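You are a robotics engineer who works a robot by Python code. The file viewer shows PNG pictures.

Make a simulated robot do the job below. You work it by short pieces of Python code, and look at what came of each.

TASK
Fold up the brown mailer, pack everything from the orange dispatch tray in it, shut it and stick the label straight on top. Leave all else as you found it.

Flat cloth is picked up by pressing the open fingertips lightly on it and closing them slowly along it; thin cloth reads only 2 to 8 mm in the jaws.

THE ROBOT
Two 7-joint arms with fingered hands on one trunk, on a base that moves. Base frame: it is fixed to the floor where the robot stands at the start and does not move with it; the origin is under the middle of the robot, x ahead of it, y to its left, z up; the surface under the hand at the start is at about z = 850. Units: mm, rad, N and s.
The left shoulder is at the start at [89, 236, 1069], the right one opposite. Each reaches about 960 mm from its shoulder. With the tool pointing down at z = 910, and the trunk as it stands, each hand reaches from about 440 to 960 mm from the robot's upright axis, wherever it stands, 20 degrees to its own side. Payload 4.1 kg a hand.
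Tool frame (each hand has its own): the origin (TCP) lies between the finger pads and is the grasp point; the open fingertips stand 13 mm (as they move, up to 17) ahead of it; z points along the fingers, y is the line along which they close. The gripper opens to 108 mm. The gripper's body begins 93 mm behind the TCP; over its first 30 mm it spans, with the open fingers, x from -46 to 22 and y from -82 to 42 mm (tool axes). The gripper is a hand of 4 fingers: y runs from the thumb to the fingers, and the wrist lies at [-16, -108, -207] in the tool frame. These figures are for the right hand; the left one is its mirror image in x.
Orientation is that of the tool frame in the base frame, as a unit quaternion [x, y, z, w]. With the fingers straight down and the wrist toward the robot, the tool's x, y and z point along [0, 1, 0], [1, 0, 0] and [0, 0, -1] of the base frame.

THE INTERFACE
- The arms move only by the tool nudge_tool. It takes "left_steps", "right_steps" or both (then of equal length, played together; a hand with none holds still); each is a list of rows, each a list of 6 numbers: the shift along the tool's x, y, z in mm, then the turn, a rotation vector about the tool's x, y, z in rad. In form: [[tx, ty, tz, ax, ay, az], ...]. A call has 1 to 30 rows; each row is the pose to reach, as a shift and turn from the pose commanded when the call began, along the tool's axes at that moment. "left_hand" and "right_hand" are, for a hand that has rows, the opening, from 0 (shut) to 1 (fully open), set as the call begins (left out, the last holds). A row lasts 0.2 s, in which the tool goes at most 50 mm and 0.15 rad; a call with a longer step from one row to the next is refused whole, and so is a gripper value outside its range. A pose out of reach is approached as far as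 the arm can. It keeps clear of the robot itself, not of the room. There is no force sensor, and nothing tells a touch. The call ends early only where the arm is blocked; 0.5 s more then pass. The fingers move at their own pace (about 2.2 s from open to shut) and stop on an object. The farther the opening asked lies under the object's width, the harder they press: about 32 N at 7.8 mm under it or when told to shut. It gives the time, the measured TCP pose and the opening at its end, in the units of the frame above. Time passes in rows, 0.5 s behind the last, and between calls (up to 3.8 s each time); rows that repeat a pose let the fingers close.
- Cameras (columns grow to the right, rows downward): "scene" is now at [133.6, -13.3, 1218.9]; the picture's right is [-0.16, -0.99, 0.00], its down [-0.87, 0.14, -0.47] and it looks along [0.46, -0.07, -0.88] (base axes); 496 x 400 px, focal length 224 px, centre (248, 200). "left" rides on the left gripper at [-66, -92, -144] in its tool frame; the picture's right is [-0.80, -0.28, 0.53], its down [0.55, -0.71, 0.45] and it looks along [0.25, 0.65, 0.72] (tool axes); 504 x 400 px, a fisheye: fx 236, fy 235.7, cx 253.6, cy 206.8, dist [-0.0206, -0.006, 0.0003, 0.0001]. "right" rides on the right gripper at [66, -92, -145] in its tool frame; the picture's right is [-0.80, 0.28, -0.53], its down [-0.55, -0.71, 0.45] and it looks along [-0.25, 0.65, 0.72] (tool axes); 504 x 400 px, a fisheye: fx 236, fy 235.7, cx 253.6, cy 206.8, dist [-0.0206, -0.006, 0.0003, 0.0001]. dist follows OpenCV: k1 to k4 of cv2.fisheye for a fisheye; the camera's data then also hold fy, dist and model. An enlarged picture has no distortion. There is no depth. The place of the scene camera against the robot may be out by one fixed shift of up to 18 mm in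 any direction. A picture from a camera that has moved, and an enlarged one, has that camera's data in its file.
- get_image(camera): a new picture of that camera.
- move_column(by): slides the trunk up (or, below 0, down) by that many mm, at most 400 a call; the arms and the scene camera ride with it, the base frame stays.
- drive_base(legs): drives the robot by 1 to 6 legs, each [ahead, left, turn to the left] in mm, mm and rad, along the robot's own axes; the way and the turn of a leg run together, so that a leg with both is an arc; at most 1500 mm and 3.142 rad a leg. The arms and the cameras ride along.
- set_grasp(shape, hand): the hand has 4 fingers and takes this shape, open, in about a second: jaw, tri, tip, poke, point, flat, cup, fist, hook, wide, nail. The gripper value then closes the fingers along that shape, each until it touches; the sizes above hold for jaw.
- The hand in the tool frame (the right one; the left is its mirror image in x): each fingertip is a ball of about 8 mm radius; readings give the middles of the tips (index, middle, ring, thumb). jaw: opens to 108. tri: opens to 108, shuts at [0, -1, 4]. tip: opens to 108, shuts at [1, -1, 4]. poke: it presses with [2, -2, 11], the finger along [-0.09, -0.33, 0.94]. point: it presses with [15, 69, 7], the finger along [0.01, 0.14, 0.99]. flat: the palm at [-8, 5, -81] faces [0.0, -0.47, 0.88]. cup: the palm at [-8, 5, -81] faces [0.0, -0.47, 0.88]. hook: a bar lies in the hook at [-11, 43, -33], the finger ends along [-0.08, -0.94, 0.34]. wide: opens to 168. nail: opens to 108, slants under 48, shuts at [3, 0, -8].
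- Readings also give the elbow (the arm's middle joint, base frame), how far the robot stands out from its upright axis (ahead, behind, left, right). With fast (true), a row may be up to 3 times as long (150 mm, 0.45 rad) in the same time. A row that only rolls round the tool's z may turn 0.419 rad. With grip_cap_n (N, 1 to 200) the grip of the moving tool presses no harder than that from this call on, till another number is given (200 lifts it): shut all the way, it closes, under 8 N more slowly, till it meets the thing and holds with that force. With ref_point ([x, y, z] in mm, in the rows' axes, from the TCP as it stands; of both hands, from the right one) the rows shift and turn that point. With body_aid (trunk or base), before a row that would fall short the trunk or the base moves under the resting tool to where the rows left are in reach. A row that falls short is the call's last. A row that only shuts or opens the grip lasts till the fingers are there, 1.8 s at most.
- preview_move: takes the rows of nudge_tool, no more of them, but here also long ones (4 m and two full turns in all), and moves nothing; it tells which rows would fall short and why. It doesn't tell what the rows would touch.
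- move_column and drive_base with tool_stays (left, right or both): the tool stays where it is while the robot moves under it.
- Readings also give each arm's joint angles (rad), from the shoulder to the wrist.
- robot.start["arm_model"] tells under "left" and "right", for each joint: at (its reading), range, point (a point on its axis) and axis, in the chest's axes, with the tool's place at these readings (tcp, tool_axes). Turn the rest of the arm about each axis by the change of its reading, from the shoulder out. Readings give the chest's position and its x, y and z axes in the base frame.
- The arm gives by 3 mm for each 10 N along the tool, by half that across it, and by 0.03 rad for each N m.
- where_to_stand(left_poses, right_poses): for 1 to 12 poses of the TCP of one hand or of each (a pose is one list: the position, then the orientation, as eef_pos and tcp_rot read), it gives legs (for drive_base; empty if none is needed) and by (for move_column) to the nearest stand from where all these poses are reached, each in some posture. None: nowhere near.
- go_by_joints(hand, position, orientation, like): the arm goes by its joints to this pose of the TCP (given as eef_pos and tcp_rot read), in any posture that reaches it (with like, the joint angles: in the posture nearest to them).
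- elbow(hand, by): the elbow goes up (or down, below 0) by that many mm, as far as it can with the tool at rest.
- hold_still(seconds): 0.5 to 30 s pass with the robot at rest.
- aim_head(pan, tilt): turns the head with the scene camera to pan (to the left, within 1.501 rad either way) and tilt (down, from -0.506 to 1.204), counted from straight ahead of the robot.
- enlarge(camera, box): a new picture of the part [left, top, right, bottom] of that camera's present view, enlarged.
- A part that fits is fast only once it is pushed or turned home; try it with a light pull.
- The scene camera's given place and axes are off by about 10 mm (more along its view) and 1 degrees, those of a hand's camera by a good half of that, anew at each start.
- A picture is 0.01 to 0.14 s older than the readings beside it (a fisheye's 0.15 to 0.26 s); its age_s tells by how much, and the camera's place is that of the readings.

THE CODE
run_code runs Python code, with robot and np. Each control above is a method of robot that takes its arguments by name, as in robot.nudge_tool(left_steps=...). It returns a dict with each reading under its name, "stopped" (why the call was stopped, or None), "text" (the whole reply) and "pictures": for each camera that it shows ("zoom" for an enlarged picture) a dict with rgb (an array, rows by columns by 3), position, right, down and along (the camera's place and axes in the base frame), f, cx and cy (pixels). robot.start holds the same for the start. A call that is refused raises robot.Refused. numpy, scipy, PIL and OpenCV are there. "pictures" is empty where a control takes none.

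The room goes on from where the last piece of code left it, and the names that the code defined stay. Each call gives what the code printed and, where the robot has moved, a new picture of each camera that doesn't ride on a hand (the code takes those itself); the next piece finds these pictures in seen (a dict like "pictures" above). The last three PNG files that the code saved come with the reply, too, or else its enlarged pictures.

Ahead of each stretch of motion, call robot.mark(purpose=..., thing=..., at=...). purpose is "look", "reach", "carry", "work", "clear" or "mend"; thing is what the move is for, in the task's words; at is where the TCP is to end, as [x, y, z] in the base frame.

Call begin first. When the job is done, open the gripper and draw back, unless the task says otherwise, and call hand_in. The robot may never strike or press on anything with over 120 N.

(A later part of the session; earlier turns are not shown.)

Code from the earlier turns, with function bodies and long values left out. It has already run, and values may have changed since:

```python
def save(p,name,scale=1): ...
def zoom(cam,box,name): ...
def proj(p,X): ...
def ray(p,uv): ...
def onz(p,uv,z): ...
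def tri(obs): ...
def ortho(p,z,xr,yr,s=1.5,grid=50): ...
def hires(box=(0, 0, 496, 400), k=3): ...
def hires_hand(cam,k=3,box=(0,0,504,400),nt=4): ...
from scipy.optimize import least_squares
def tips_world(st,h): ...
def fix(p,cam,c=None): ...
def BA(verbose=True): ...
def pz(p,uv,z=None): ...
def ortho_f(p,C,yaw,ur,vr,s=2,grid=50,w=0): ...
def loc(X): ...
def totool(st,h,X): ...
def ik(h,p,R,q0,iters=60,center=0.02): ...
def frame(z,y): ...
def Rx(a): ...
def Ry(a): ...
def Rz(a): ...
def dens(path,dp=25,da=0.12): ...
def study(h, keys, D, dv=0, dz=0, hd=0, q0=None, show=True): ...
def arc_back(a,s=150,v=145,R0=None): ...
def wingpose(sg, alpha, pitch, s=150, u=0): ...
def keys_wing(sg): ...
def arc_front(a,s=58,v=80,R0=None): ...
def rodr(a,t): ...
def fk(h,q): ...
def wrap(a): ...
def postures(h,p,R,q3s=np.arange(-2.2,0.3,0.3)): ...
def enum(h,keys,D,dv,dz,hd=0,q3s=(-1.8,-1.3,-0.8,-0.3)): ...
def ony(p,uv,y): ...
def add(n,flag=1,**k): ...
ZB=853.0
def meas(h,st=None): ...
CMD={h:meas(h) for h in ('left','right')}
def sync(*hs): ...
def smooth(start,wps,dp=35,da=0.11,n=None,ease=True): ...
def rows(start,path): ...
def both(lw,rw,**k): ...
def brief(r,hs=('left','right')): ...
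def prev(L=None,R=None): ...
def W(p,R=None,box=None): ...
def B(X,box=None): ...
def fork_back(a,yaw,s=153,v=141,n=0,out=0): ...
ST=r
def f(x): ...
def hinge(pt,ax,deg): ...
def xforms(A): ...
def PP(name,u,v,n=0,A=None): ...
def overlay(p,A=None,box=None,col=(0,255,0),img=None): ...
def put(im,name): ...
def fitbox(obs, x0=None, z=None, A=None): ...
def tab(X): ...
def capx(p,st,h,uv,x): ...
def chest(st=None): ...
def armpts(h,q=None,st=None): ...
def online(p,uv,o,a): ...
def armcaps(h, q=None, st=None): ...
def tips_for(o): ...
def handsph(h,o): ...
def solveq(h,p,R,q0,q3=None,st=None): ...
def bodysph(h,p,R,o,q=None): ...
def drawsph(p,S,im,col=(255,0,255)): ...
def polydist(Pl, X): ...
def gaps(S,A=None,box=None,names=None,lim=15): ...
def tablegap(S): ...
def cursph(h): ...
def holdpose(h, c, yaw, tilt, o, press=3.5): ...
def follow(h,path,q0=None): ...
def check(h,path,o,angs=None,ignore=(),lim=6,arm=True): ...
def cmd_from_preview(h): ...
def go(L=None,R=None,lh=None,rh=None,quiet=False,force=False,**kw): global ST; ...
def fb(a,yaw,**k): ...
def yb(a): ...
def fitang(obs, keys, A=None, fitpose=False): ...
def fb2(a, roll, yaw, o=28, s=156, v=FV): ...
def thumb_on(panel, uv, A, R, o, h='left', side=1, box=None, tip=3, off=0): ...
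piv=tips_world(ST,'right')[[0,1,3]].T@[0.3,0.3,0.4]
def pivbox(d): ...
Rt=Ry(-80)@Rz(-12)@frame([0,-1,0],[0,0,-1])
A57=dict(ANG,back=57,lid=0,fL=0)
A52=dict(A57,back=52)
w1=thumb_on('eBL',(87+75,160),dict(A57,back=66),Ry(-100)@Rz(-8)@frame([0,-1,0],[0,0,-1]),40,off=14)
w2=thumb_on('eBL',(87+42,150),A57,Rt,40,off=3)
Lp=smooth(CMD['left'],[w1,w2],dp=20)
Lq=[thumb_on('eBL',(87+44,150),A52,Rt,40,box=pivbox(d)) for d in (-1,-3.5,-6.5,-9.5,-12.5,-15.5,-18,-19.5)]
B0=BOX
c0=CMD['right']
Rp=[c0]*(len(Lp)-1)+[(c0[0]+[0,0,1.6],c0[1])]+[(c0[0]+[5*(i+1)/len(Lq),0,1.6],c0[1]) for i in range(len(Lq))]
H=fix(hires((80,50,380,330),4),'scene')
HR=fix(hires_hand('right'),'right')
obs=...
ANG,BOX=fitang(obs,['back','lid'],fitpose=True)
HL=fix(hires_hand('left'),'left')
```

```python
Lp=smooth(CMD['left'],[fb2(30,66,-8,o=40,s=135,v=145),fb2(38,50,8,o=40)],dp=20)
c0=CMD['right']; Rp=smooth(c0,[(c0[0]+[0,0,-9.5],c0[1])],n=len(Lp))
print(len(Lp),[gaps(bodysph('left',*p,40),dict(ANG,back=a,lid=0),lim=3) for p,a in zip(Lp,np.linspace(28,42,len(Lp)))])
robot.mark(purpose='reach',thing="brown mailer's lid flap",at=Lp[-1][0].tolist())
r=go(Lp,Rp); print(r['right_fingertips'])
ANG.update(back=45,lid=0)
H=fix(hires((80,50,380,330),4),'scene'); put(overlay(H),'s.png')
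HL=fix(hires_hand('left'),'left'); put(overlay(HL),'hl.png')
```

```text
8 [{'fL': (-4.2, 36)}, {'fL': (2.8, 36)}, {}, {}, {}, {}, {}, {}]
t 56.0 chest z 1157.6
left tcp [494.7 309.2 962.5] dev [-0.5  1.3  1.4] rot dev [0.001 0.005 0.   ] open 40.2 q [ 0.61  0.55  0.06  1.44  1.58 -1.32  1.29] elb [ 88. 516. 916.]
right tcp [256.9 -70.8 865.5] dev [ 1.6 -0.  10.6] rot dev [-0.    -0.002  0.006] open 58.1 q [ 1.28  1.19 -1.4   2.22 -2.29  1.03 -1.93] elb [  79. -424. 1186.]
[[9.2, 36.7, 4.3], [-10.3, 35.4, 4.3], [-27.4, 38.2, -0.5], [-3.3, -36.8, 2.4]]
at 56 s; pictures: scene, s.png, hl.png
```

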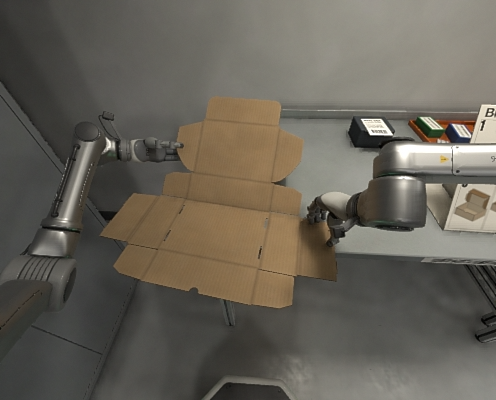

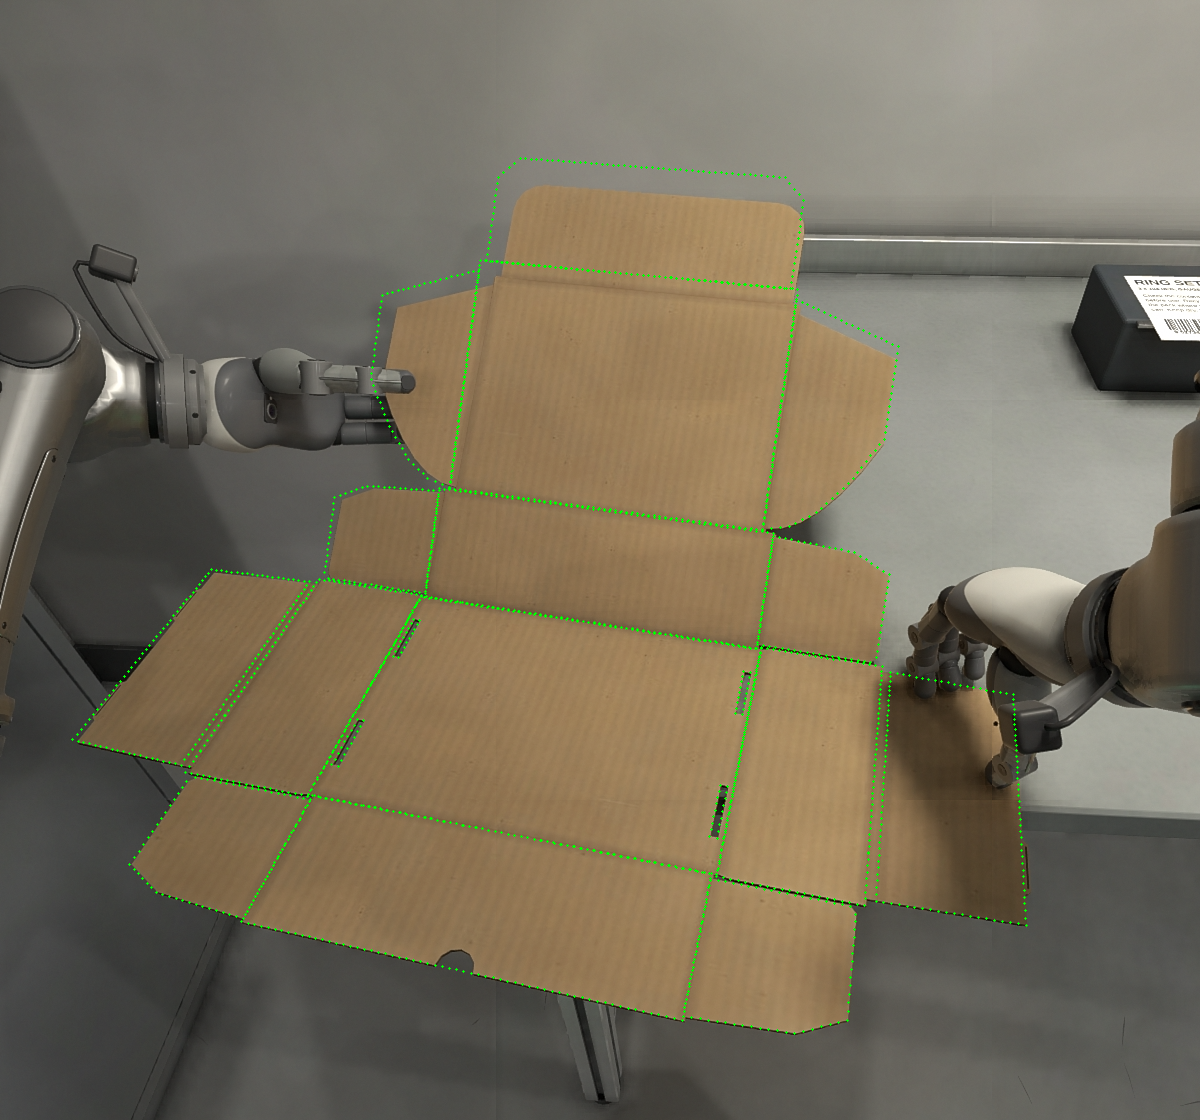

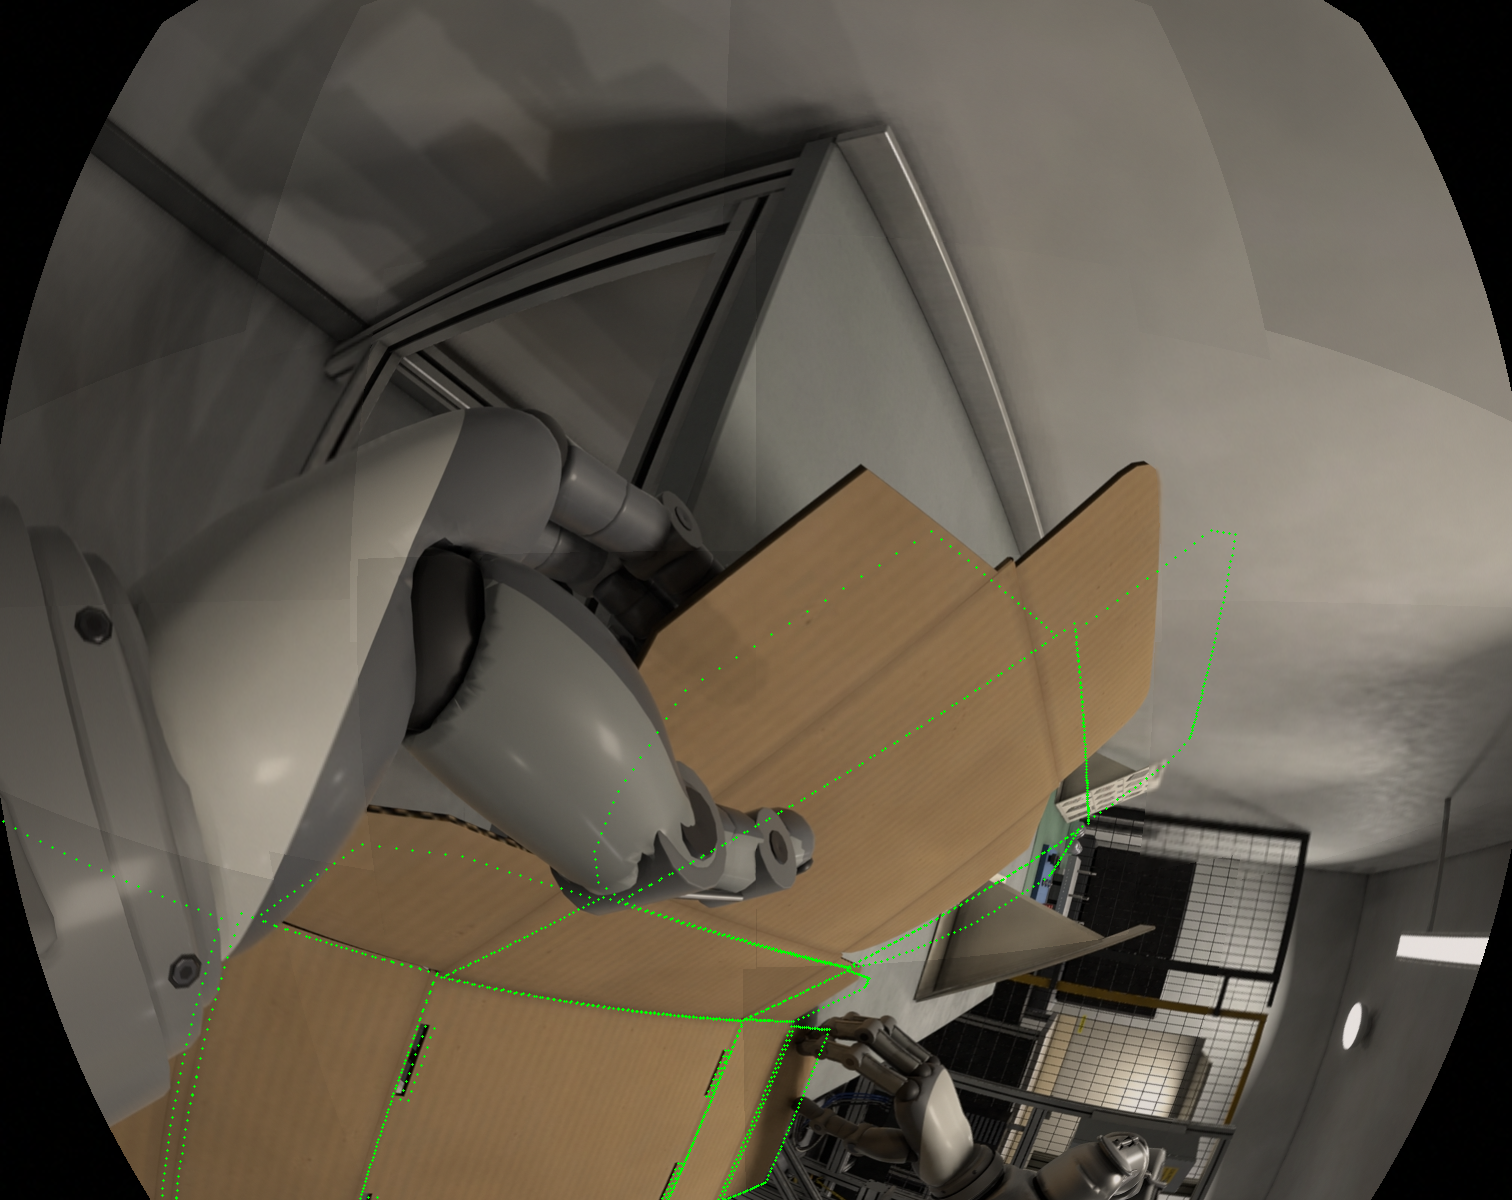

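```python
def rollf(a): return np.interp(a,[38,70,100,130,162],[50,70,96,120,141])
def yawf(a): return np.interp(a,[38,90,130,162],[8,0,-14,-22])
def sf(a): return np.interp(a,[38,110,162],[156,156,166])
def of(a): return np.interp(a,[38,75],[40,16])
def FB(a): return fb2(a,rollf(a),yawf(a),o=of(a),s=sf(a),v=148)
A1=[42,50,59,68,77,86,95,104,112,118]; A2=[122,129,136,143,150,156,160]
check('left',[FB(a) for a in A1+A2],[of(a) for a in A1+A2],[dict(ANG,back=a) for a in A1+A2],ignore=['fL'],lim=20)
print(gaps(cursph('right'),dict(ANG,back=130),names=['eBR','fR'],lim=20))
prev(L=[FB(a) for a in A1+A2])
robot.mark(purpose='work',thing="brown mailer's back wall",at=FB(160)[0].tolist())
r=go([FB(a) for a in A1],lh=16/108)
ANG.update(back=118)
H=fix(hires((80,50,380,330),3),'scene'); put(overlay(H),'s.png')
```

```text
left 17 rows; tight: {'lid': (18.9, 12, 3)} | q end [-0.05  0.24  0.52  2.02  2.02 -1.33 -0.42] elbow y 455.0 529.0
{'eBR': (18.4, 2)}
every row is in reach
left fingertips at the last pose, as now bent (base frame): [[242.0, 345.0, 941.0], [257.0, 350.0, 930.0], [270.0, 358.0, 921.0], [215.0, 356.0, 892.0]]
t 58.5 chest z 1158.1
left tcp [308.3 340.4 992.4] dev [-0.9  0.8  0.9] rot dev [0.001 0.002 0.005] open 17.4 q [ 0.17  0.41  0.41  2.02  1.8  -1.26  0.37] elb [-63. 503. 821.]
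right tcp [258.1 -71.  864.4] dev [ 2.8 -0.2  9.5] rot dev [ 0.001 -0.003  0.004] open 59.4 q [ 1.28  1.18 -1.4   2.22 -2.3   1.03 -1.93] elb [  79. -424. 1186.]
at 58 s; pictures: scene, s.png
```

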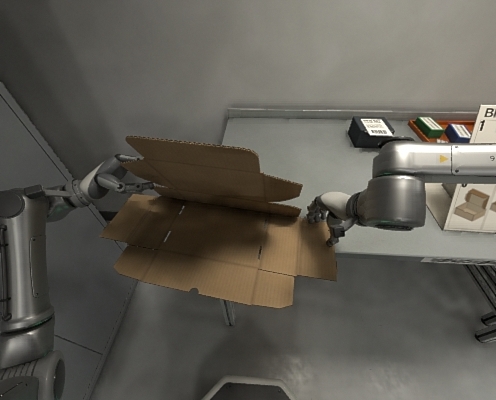

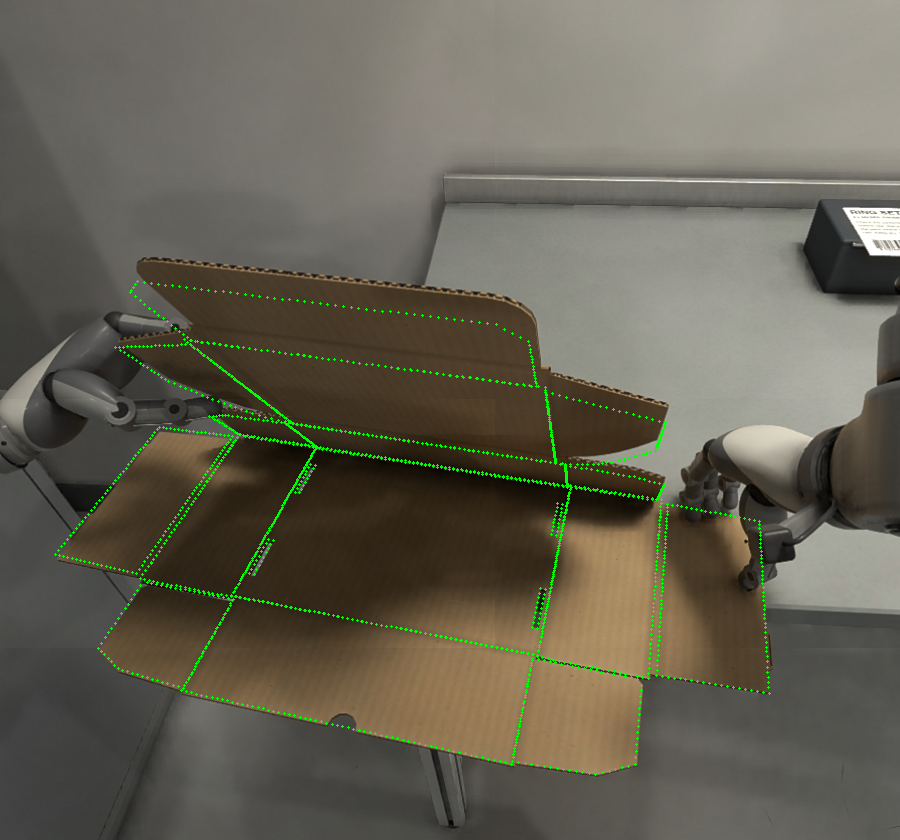

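```python
r=go([FB(a) for a in (122,129,136,143,150,156,160)])
ANG.update(back=158)
H=fix(hires((50,100,380,380),3),'scene'); put(overlay(H),'s.png')
HR=fix(hires_hand('right'),'right'); put(overlay(HR),'hr.png')
HL=fix(hires_hand('left'),'left'); put(overlay(HL),'hl.png')
```

```text
t 60.6 chest z 1157.8
left tcp [229.4 356.2 917.1] dev [-2.5  1.2  2.9] rot dev [-0.004 -0.005  0.007] open 17.4 q [-0.04  0.21  0.56  2.04  2.   -1.37 -0.39] elb [-150.  441.  785.]
right tcp [258.  -70.6 864.6] dev [2.7 0.2 9.7] rot dev [-0.002 -0.001  0.009] open 57.4 q [ 1.29  1.18 -1.4   2.21 -2.29  1.03 -1.94] elb [  84. -422. 1187.]
at 61 s; pictures: scene, s.png, hr.png, hl.png
```

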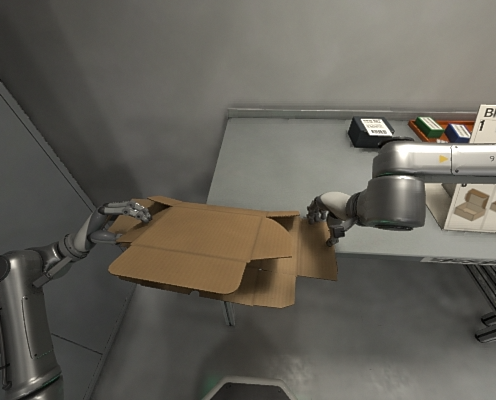

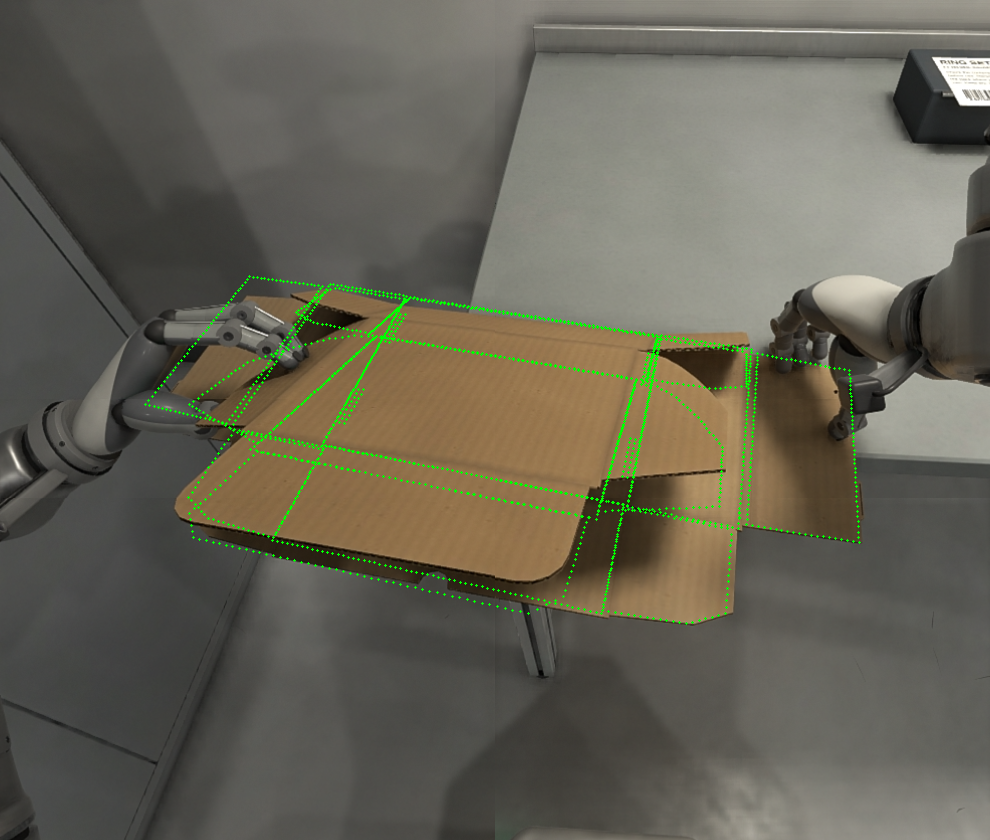

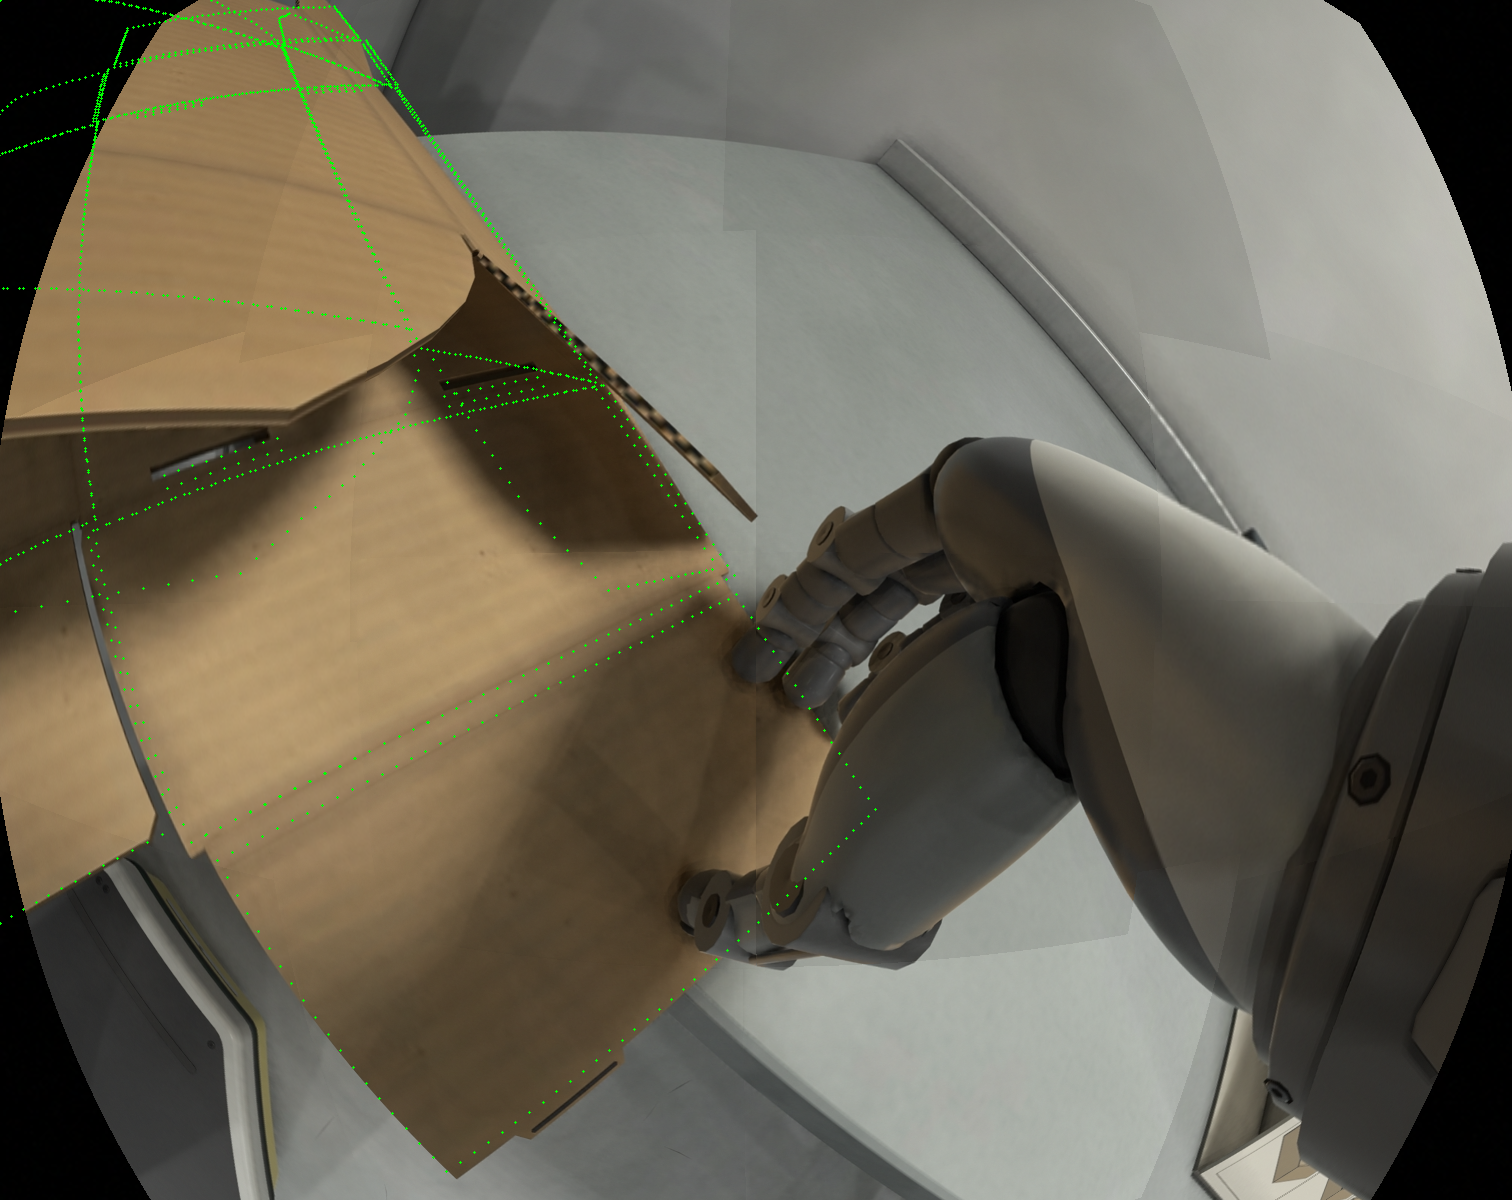

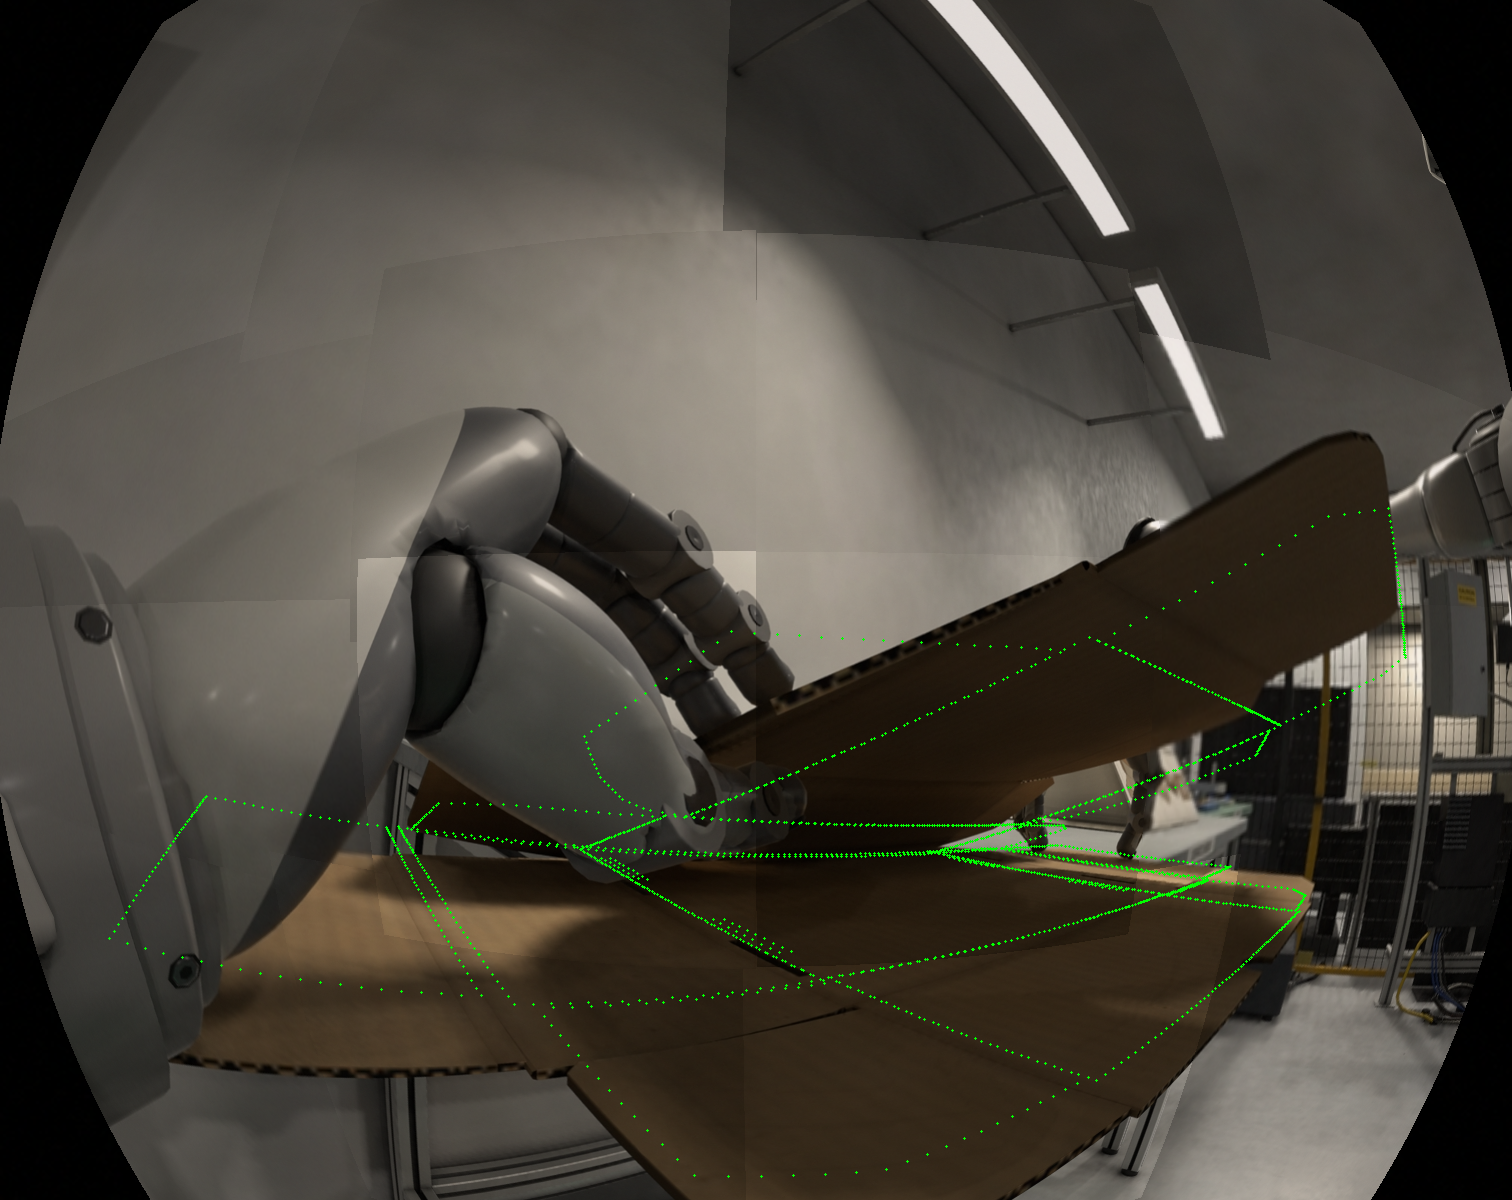

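```python
def fit6(obs,keys,A=None):
    A=dict(ANG if A is None else A); x0=np.array([A[k] for k in keys]+[BOX[0][0],BOX[0][1],BOX[1],0,0,0],float)
    def f(x):
        a=dict(A,**dict(zip(keys,x))); T=xforms(a); Rb=Rz(x[-4])@Ry(x[-2])@Rx(x[-1]); c=np.array([x[-6],x[-5],ZB+x[-3]])
        return np.r_[np.concatenate([(proj(p,c+Rb@(T[n]@[u,v,-0.7,1])[:3])-uv) for p,n,(u,v),uv in obs]),(x-x0)*0.02]
    s=least_squares(f,x0,loss='soft_l1',f_scale=3); x=s.x
    print({k:round(float(v),1) for k,v in zip(keys,x)},'xy',x[-6:-4].round(1),'yaw',x[-4].round(1),'dz,pitch,roll',x[-3:].round(1),'res',s.fun[:2*len(obs)].round(0))
    return dict(A,**dict(zip(keys,x))),[np.array([x[-6],x[-5],ZB]),x[-4]]
obs=[(HR,'base',(46,-122),(487,376)),(HR,'base',(-46,-122),(210,453)),(HR,'eFR',(-94,-207.5),(157,812)),(H,'eFR',(-151.5,-207.5),(733,612)),(H,'front',(-169,-125),(609,616)),(H,'front',(-169,-11),(448,589)),
(H,'eBR',(151.5,-207.5),(749,344)),(H,'back',(169,-125),(647,352)),(H,'eBL',(151.5,207.5),(291,296)),(H,'back',(169,125),(364,317)),(H,'lid',(339,-117),(600,487)),(H,'fR',(306.5,-190.5),(725,470)),
(HR,'fR',(243,-190.5),(290,415)),(HR,'back',(169,-125),(476,252)),(HL,'lid',(339,117),(1085,565)),(HL,'fL',(306.5,190.5),(775,705)),(HL,'sL',(-88,212),(532,1074)),(H,'tL',(81,299),(245,297))]
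A_,b_=fit6(obs,['back','lid','fL'],dict(ANG,back=135,lid=20,fL=20))
```

```text
{'back': 140.4, 'lid': 17.3, 'fL': 22.0} xy [263.1 199.2] yaw -9.7 dz,pitch,roll [ 0.9 -1.6 -2.2] res [ 3. -2.  3.  4. -1. 23. -3.  1. -3.  2. -1.  1. -2. 13. -3. -2. -4.  9. -4.  1. -6.  1. -3.  0.  2. -2. -2.  1. -2.  2.  0. -0.  3. -2. -2. -5.]
at 61 s; pictures: none, as the robot has not moved
```

```python
BOX=[np.array([264.5,198.5,ZB]),-10.2]
seq=[(154,18),(146,26),(137,36),(127,46),(117,56),(108,66),(100,76),(94,84),(90,88)]
Lp=[fb2(a,np.interp(a,[90,160],[104,141]),np.interp(a,[90,160],[-6,-21]),o=o,s=sf(a),v=150) for a,o in seq]
check('left',Lp,[o for a,o in seq],[dict(ANG,back=min(a,138),lid=5,fL=5) for a,o in seq],ignore=['fL'],lim=10)
r=go(Lp,lh=88/108)
ANG.update(back=90,lid=0,fL=0)
H=fix(hires((80,30,380,330),3),'scene'); put(overlay(H),'s.png')
HR=fix(hires_hand('right'),'right'); put(overlay(HR),'hr.png')
HL=fix(hires_hand('left'),'left'); put(overlay(HL),'hl.png')
```

```text
left 9 rows; tight: {} | q end [ 0.24  0.49  0.32  1.94  1.81 -1.17  0.49] elbow y 451.0 527.0
t 63.6 chest z 1157.7
left tcp [ 337.5  337.9 1011. ] dev [-0.8  0.3  2. ] rot dev [-0.007  0.003 -0.   ] open 88.6 q [ 0.23  0.48  0.35  1.96  1.81 -1.19  0.5 ] elb [-38. 521. 838.]
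right tcp [257.2 -69.9 865.2] dev [ 1.9  0.9 10.3] rot dev [-0.003 -0.003  0.007] open 58.5 q [ 1.29  1.18 -1.4   2.22 -2.29  1.03 -1.94] elb [  84. -422. 1187.]
at 64 s; pictures: scene, s.png, hr.png, hl.png
```

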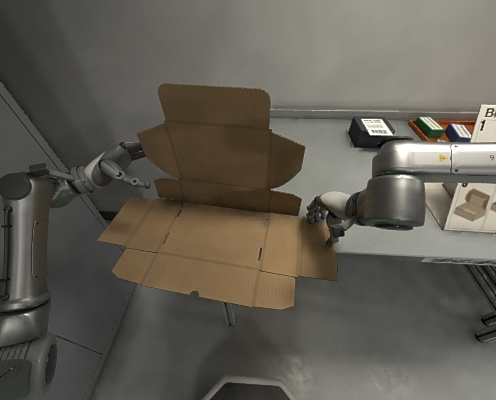

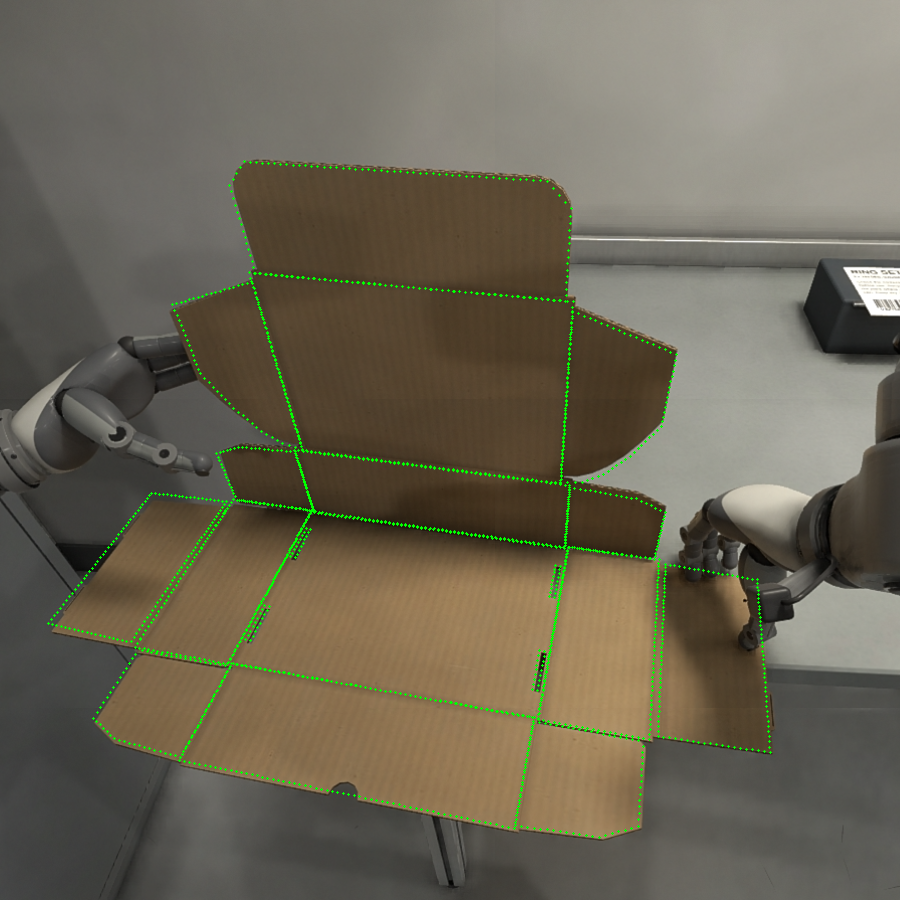

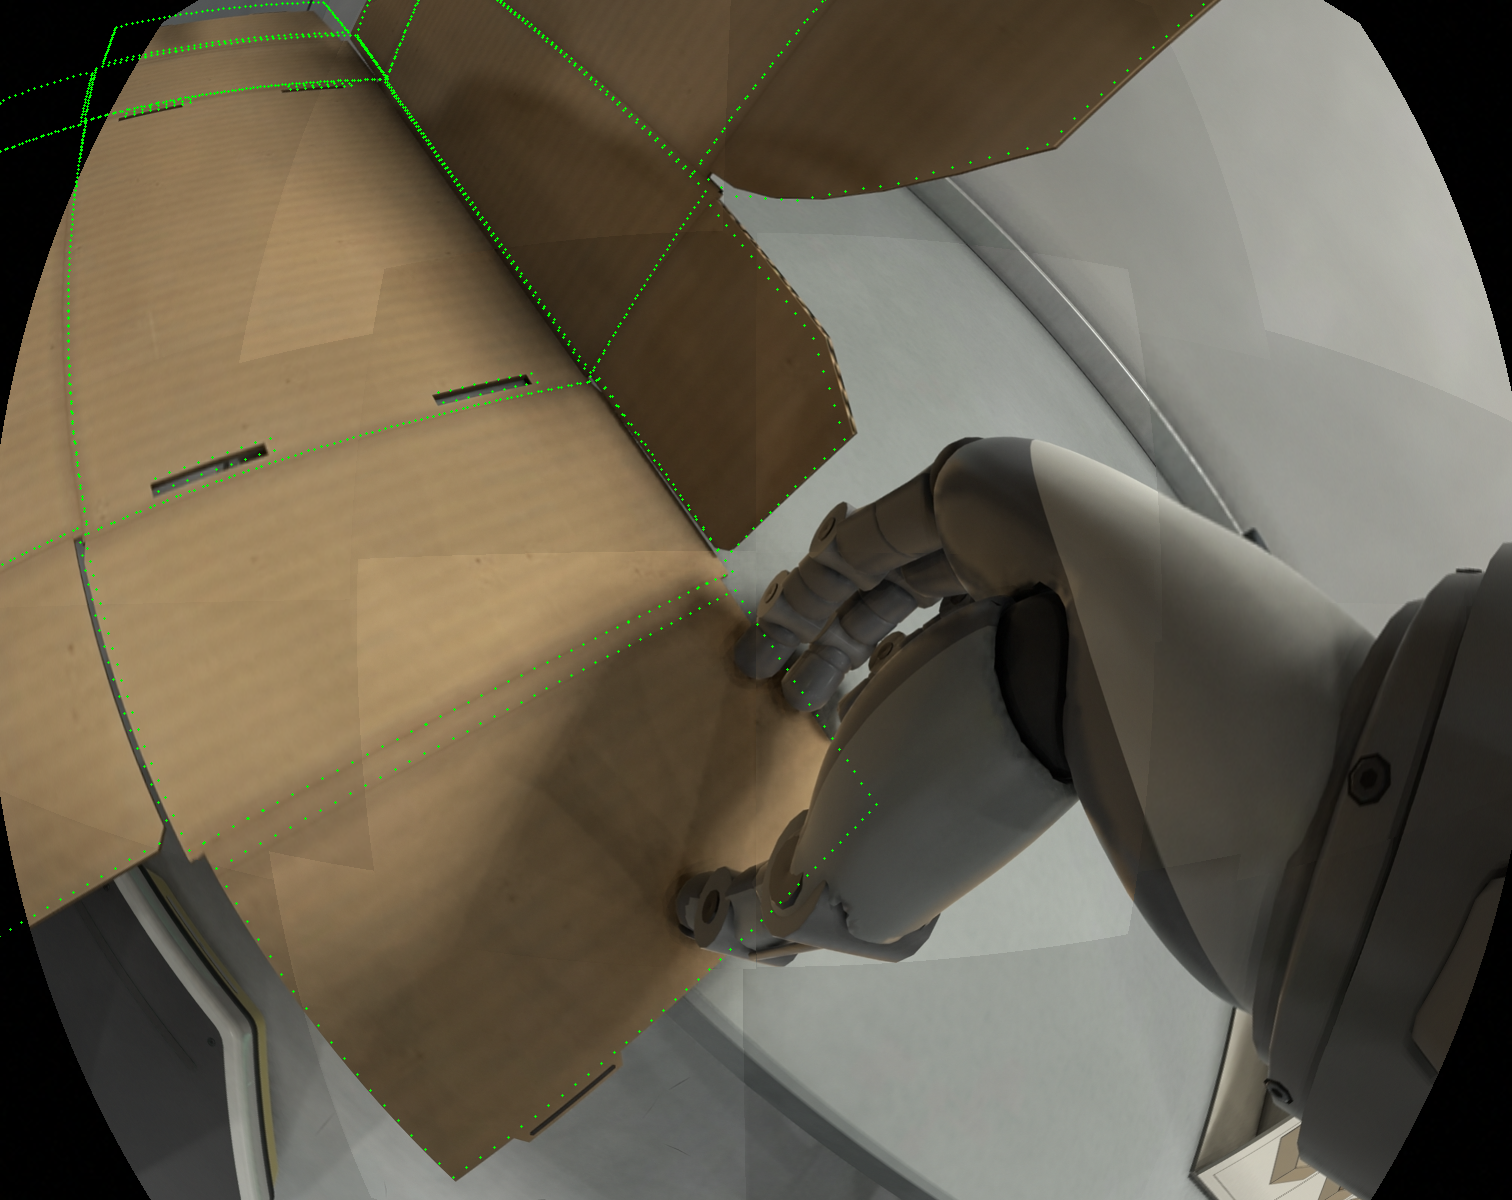

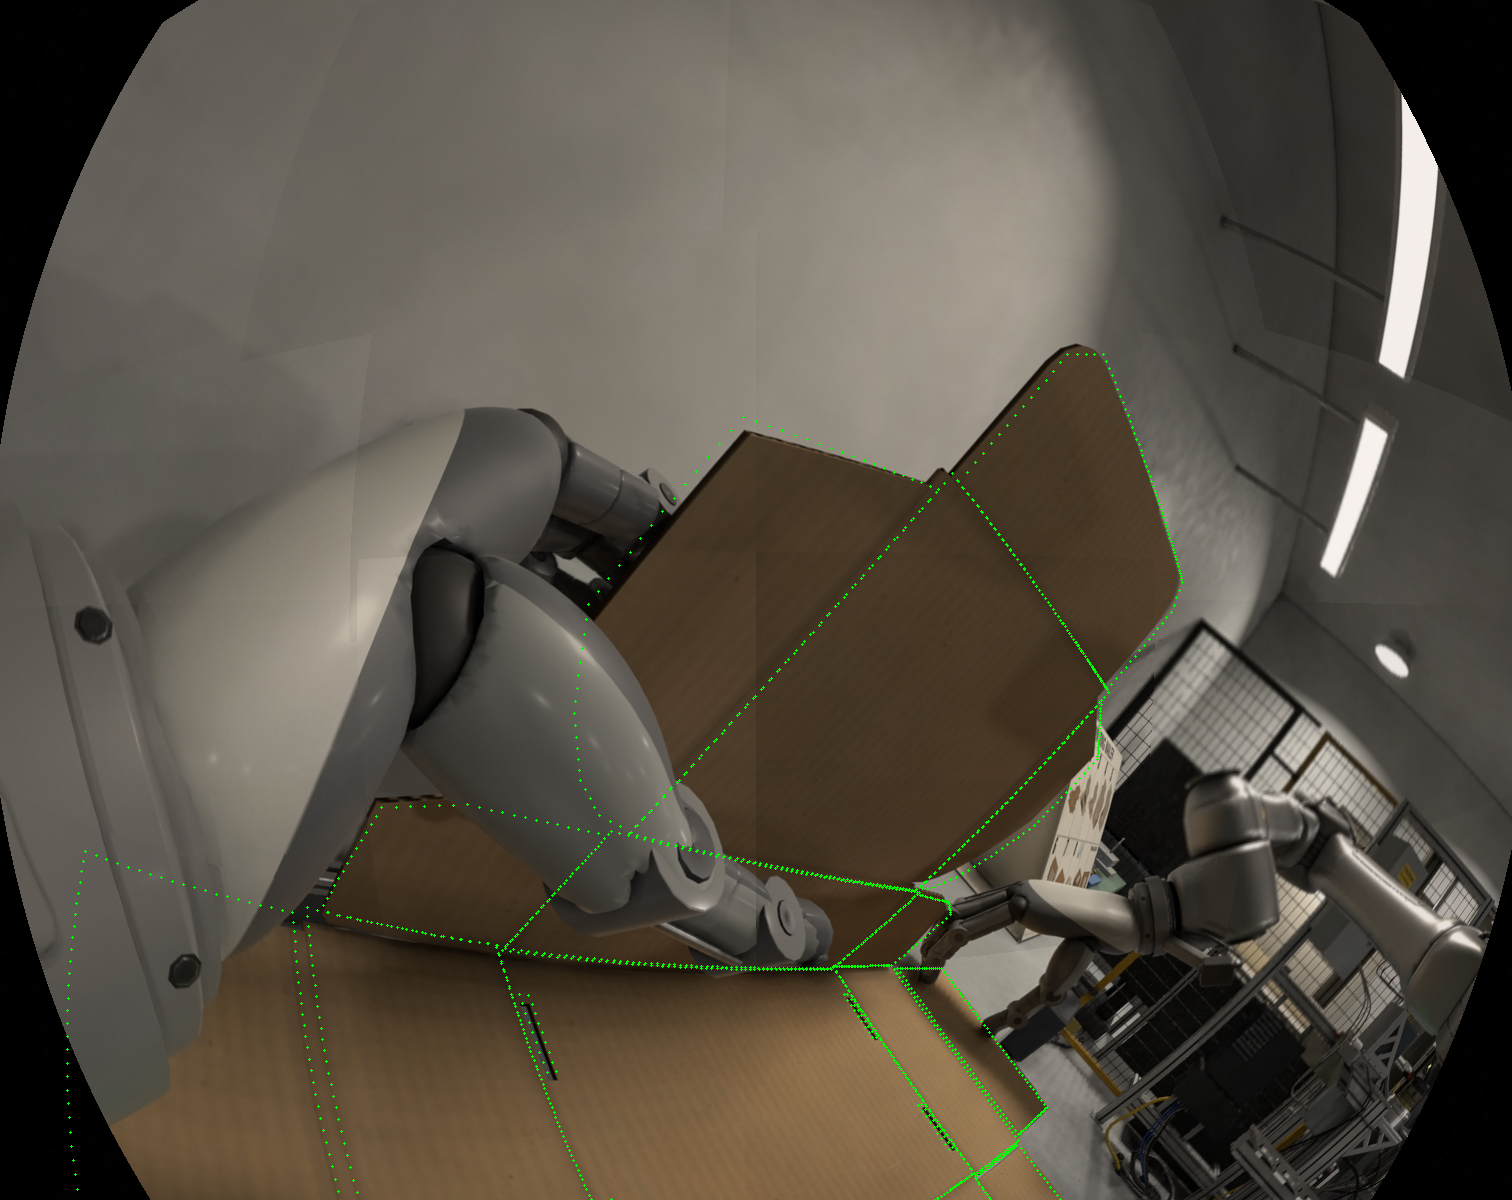

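```python
Lp=[fb2(a,a+14,np.interp(a,[50,90],[4,-6]),o=88,s=156,v=152) for a in (86,79,72,65,58,52,48)]
r=go(Lp)
ANG.update(back=55,lid=0,fL=0)
H=fix(hires((80,30,380,330),3),'scene'); put(overlay(H),'s.png')
HL=fix(hires_hand('left'),'left'); put(overlay(HL),'hl.png')
HR=fix(hires_hand('right'),'right'); put(overlay(HR),'hr.png')
```

```text
t 65.5 chest z 1156.6
left tcp [452.3 320.8 996. ] dev [0.9 1.5 1.1] rot dev [-0.004  0.007  0.005] open 88.2 q [ 0.5   0.61  0.1   1.64  1.65 -1.24  1.2 ] elb [ 54. 540. 904.]
right tcp [256.8 -70.  865.5] dev [ 1.5  0.8 10.6] rot dev [-0.003  0.     0.007] open 58.5 q [ 1.29  1.18 -1.4   2.22 -2.29  1.03 -1.94] elb [  84. -420. 1185.]
at 65 s; pictures: scene, s.png, hl.png, hr.png
```

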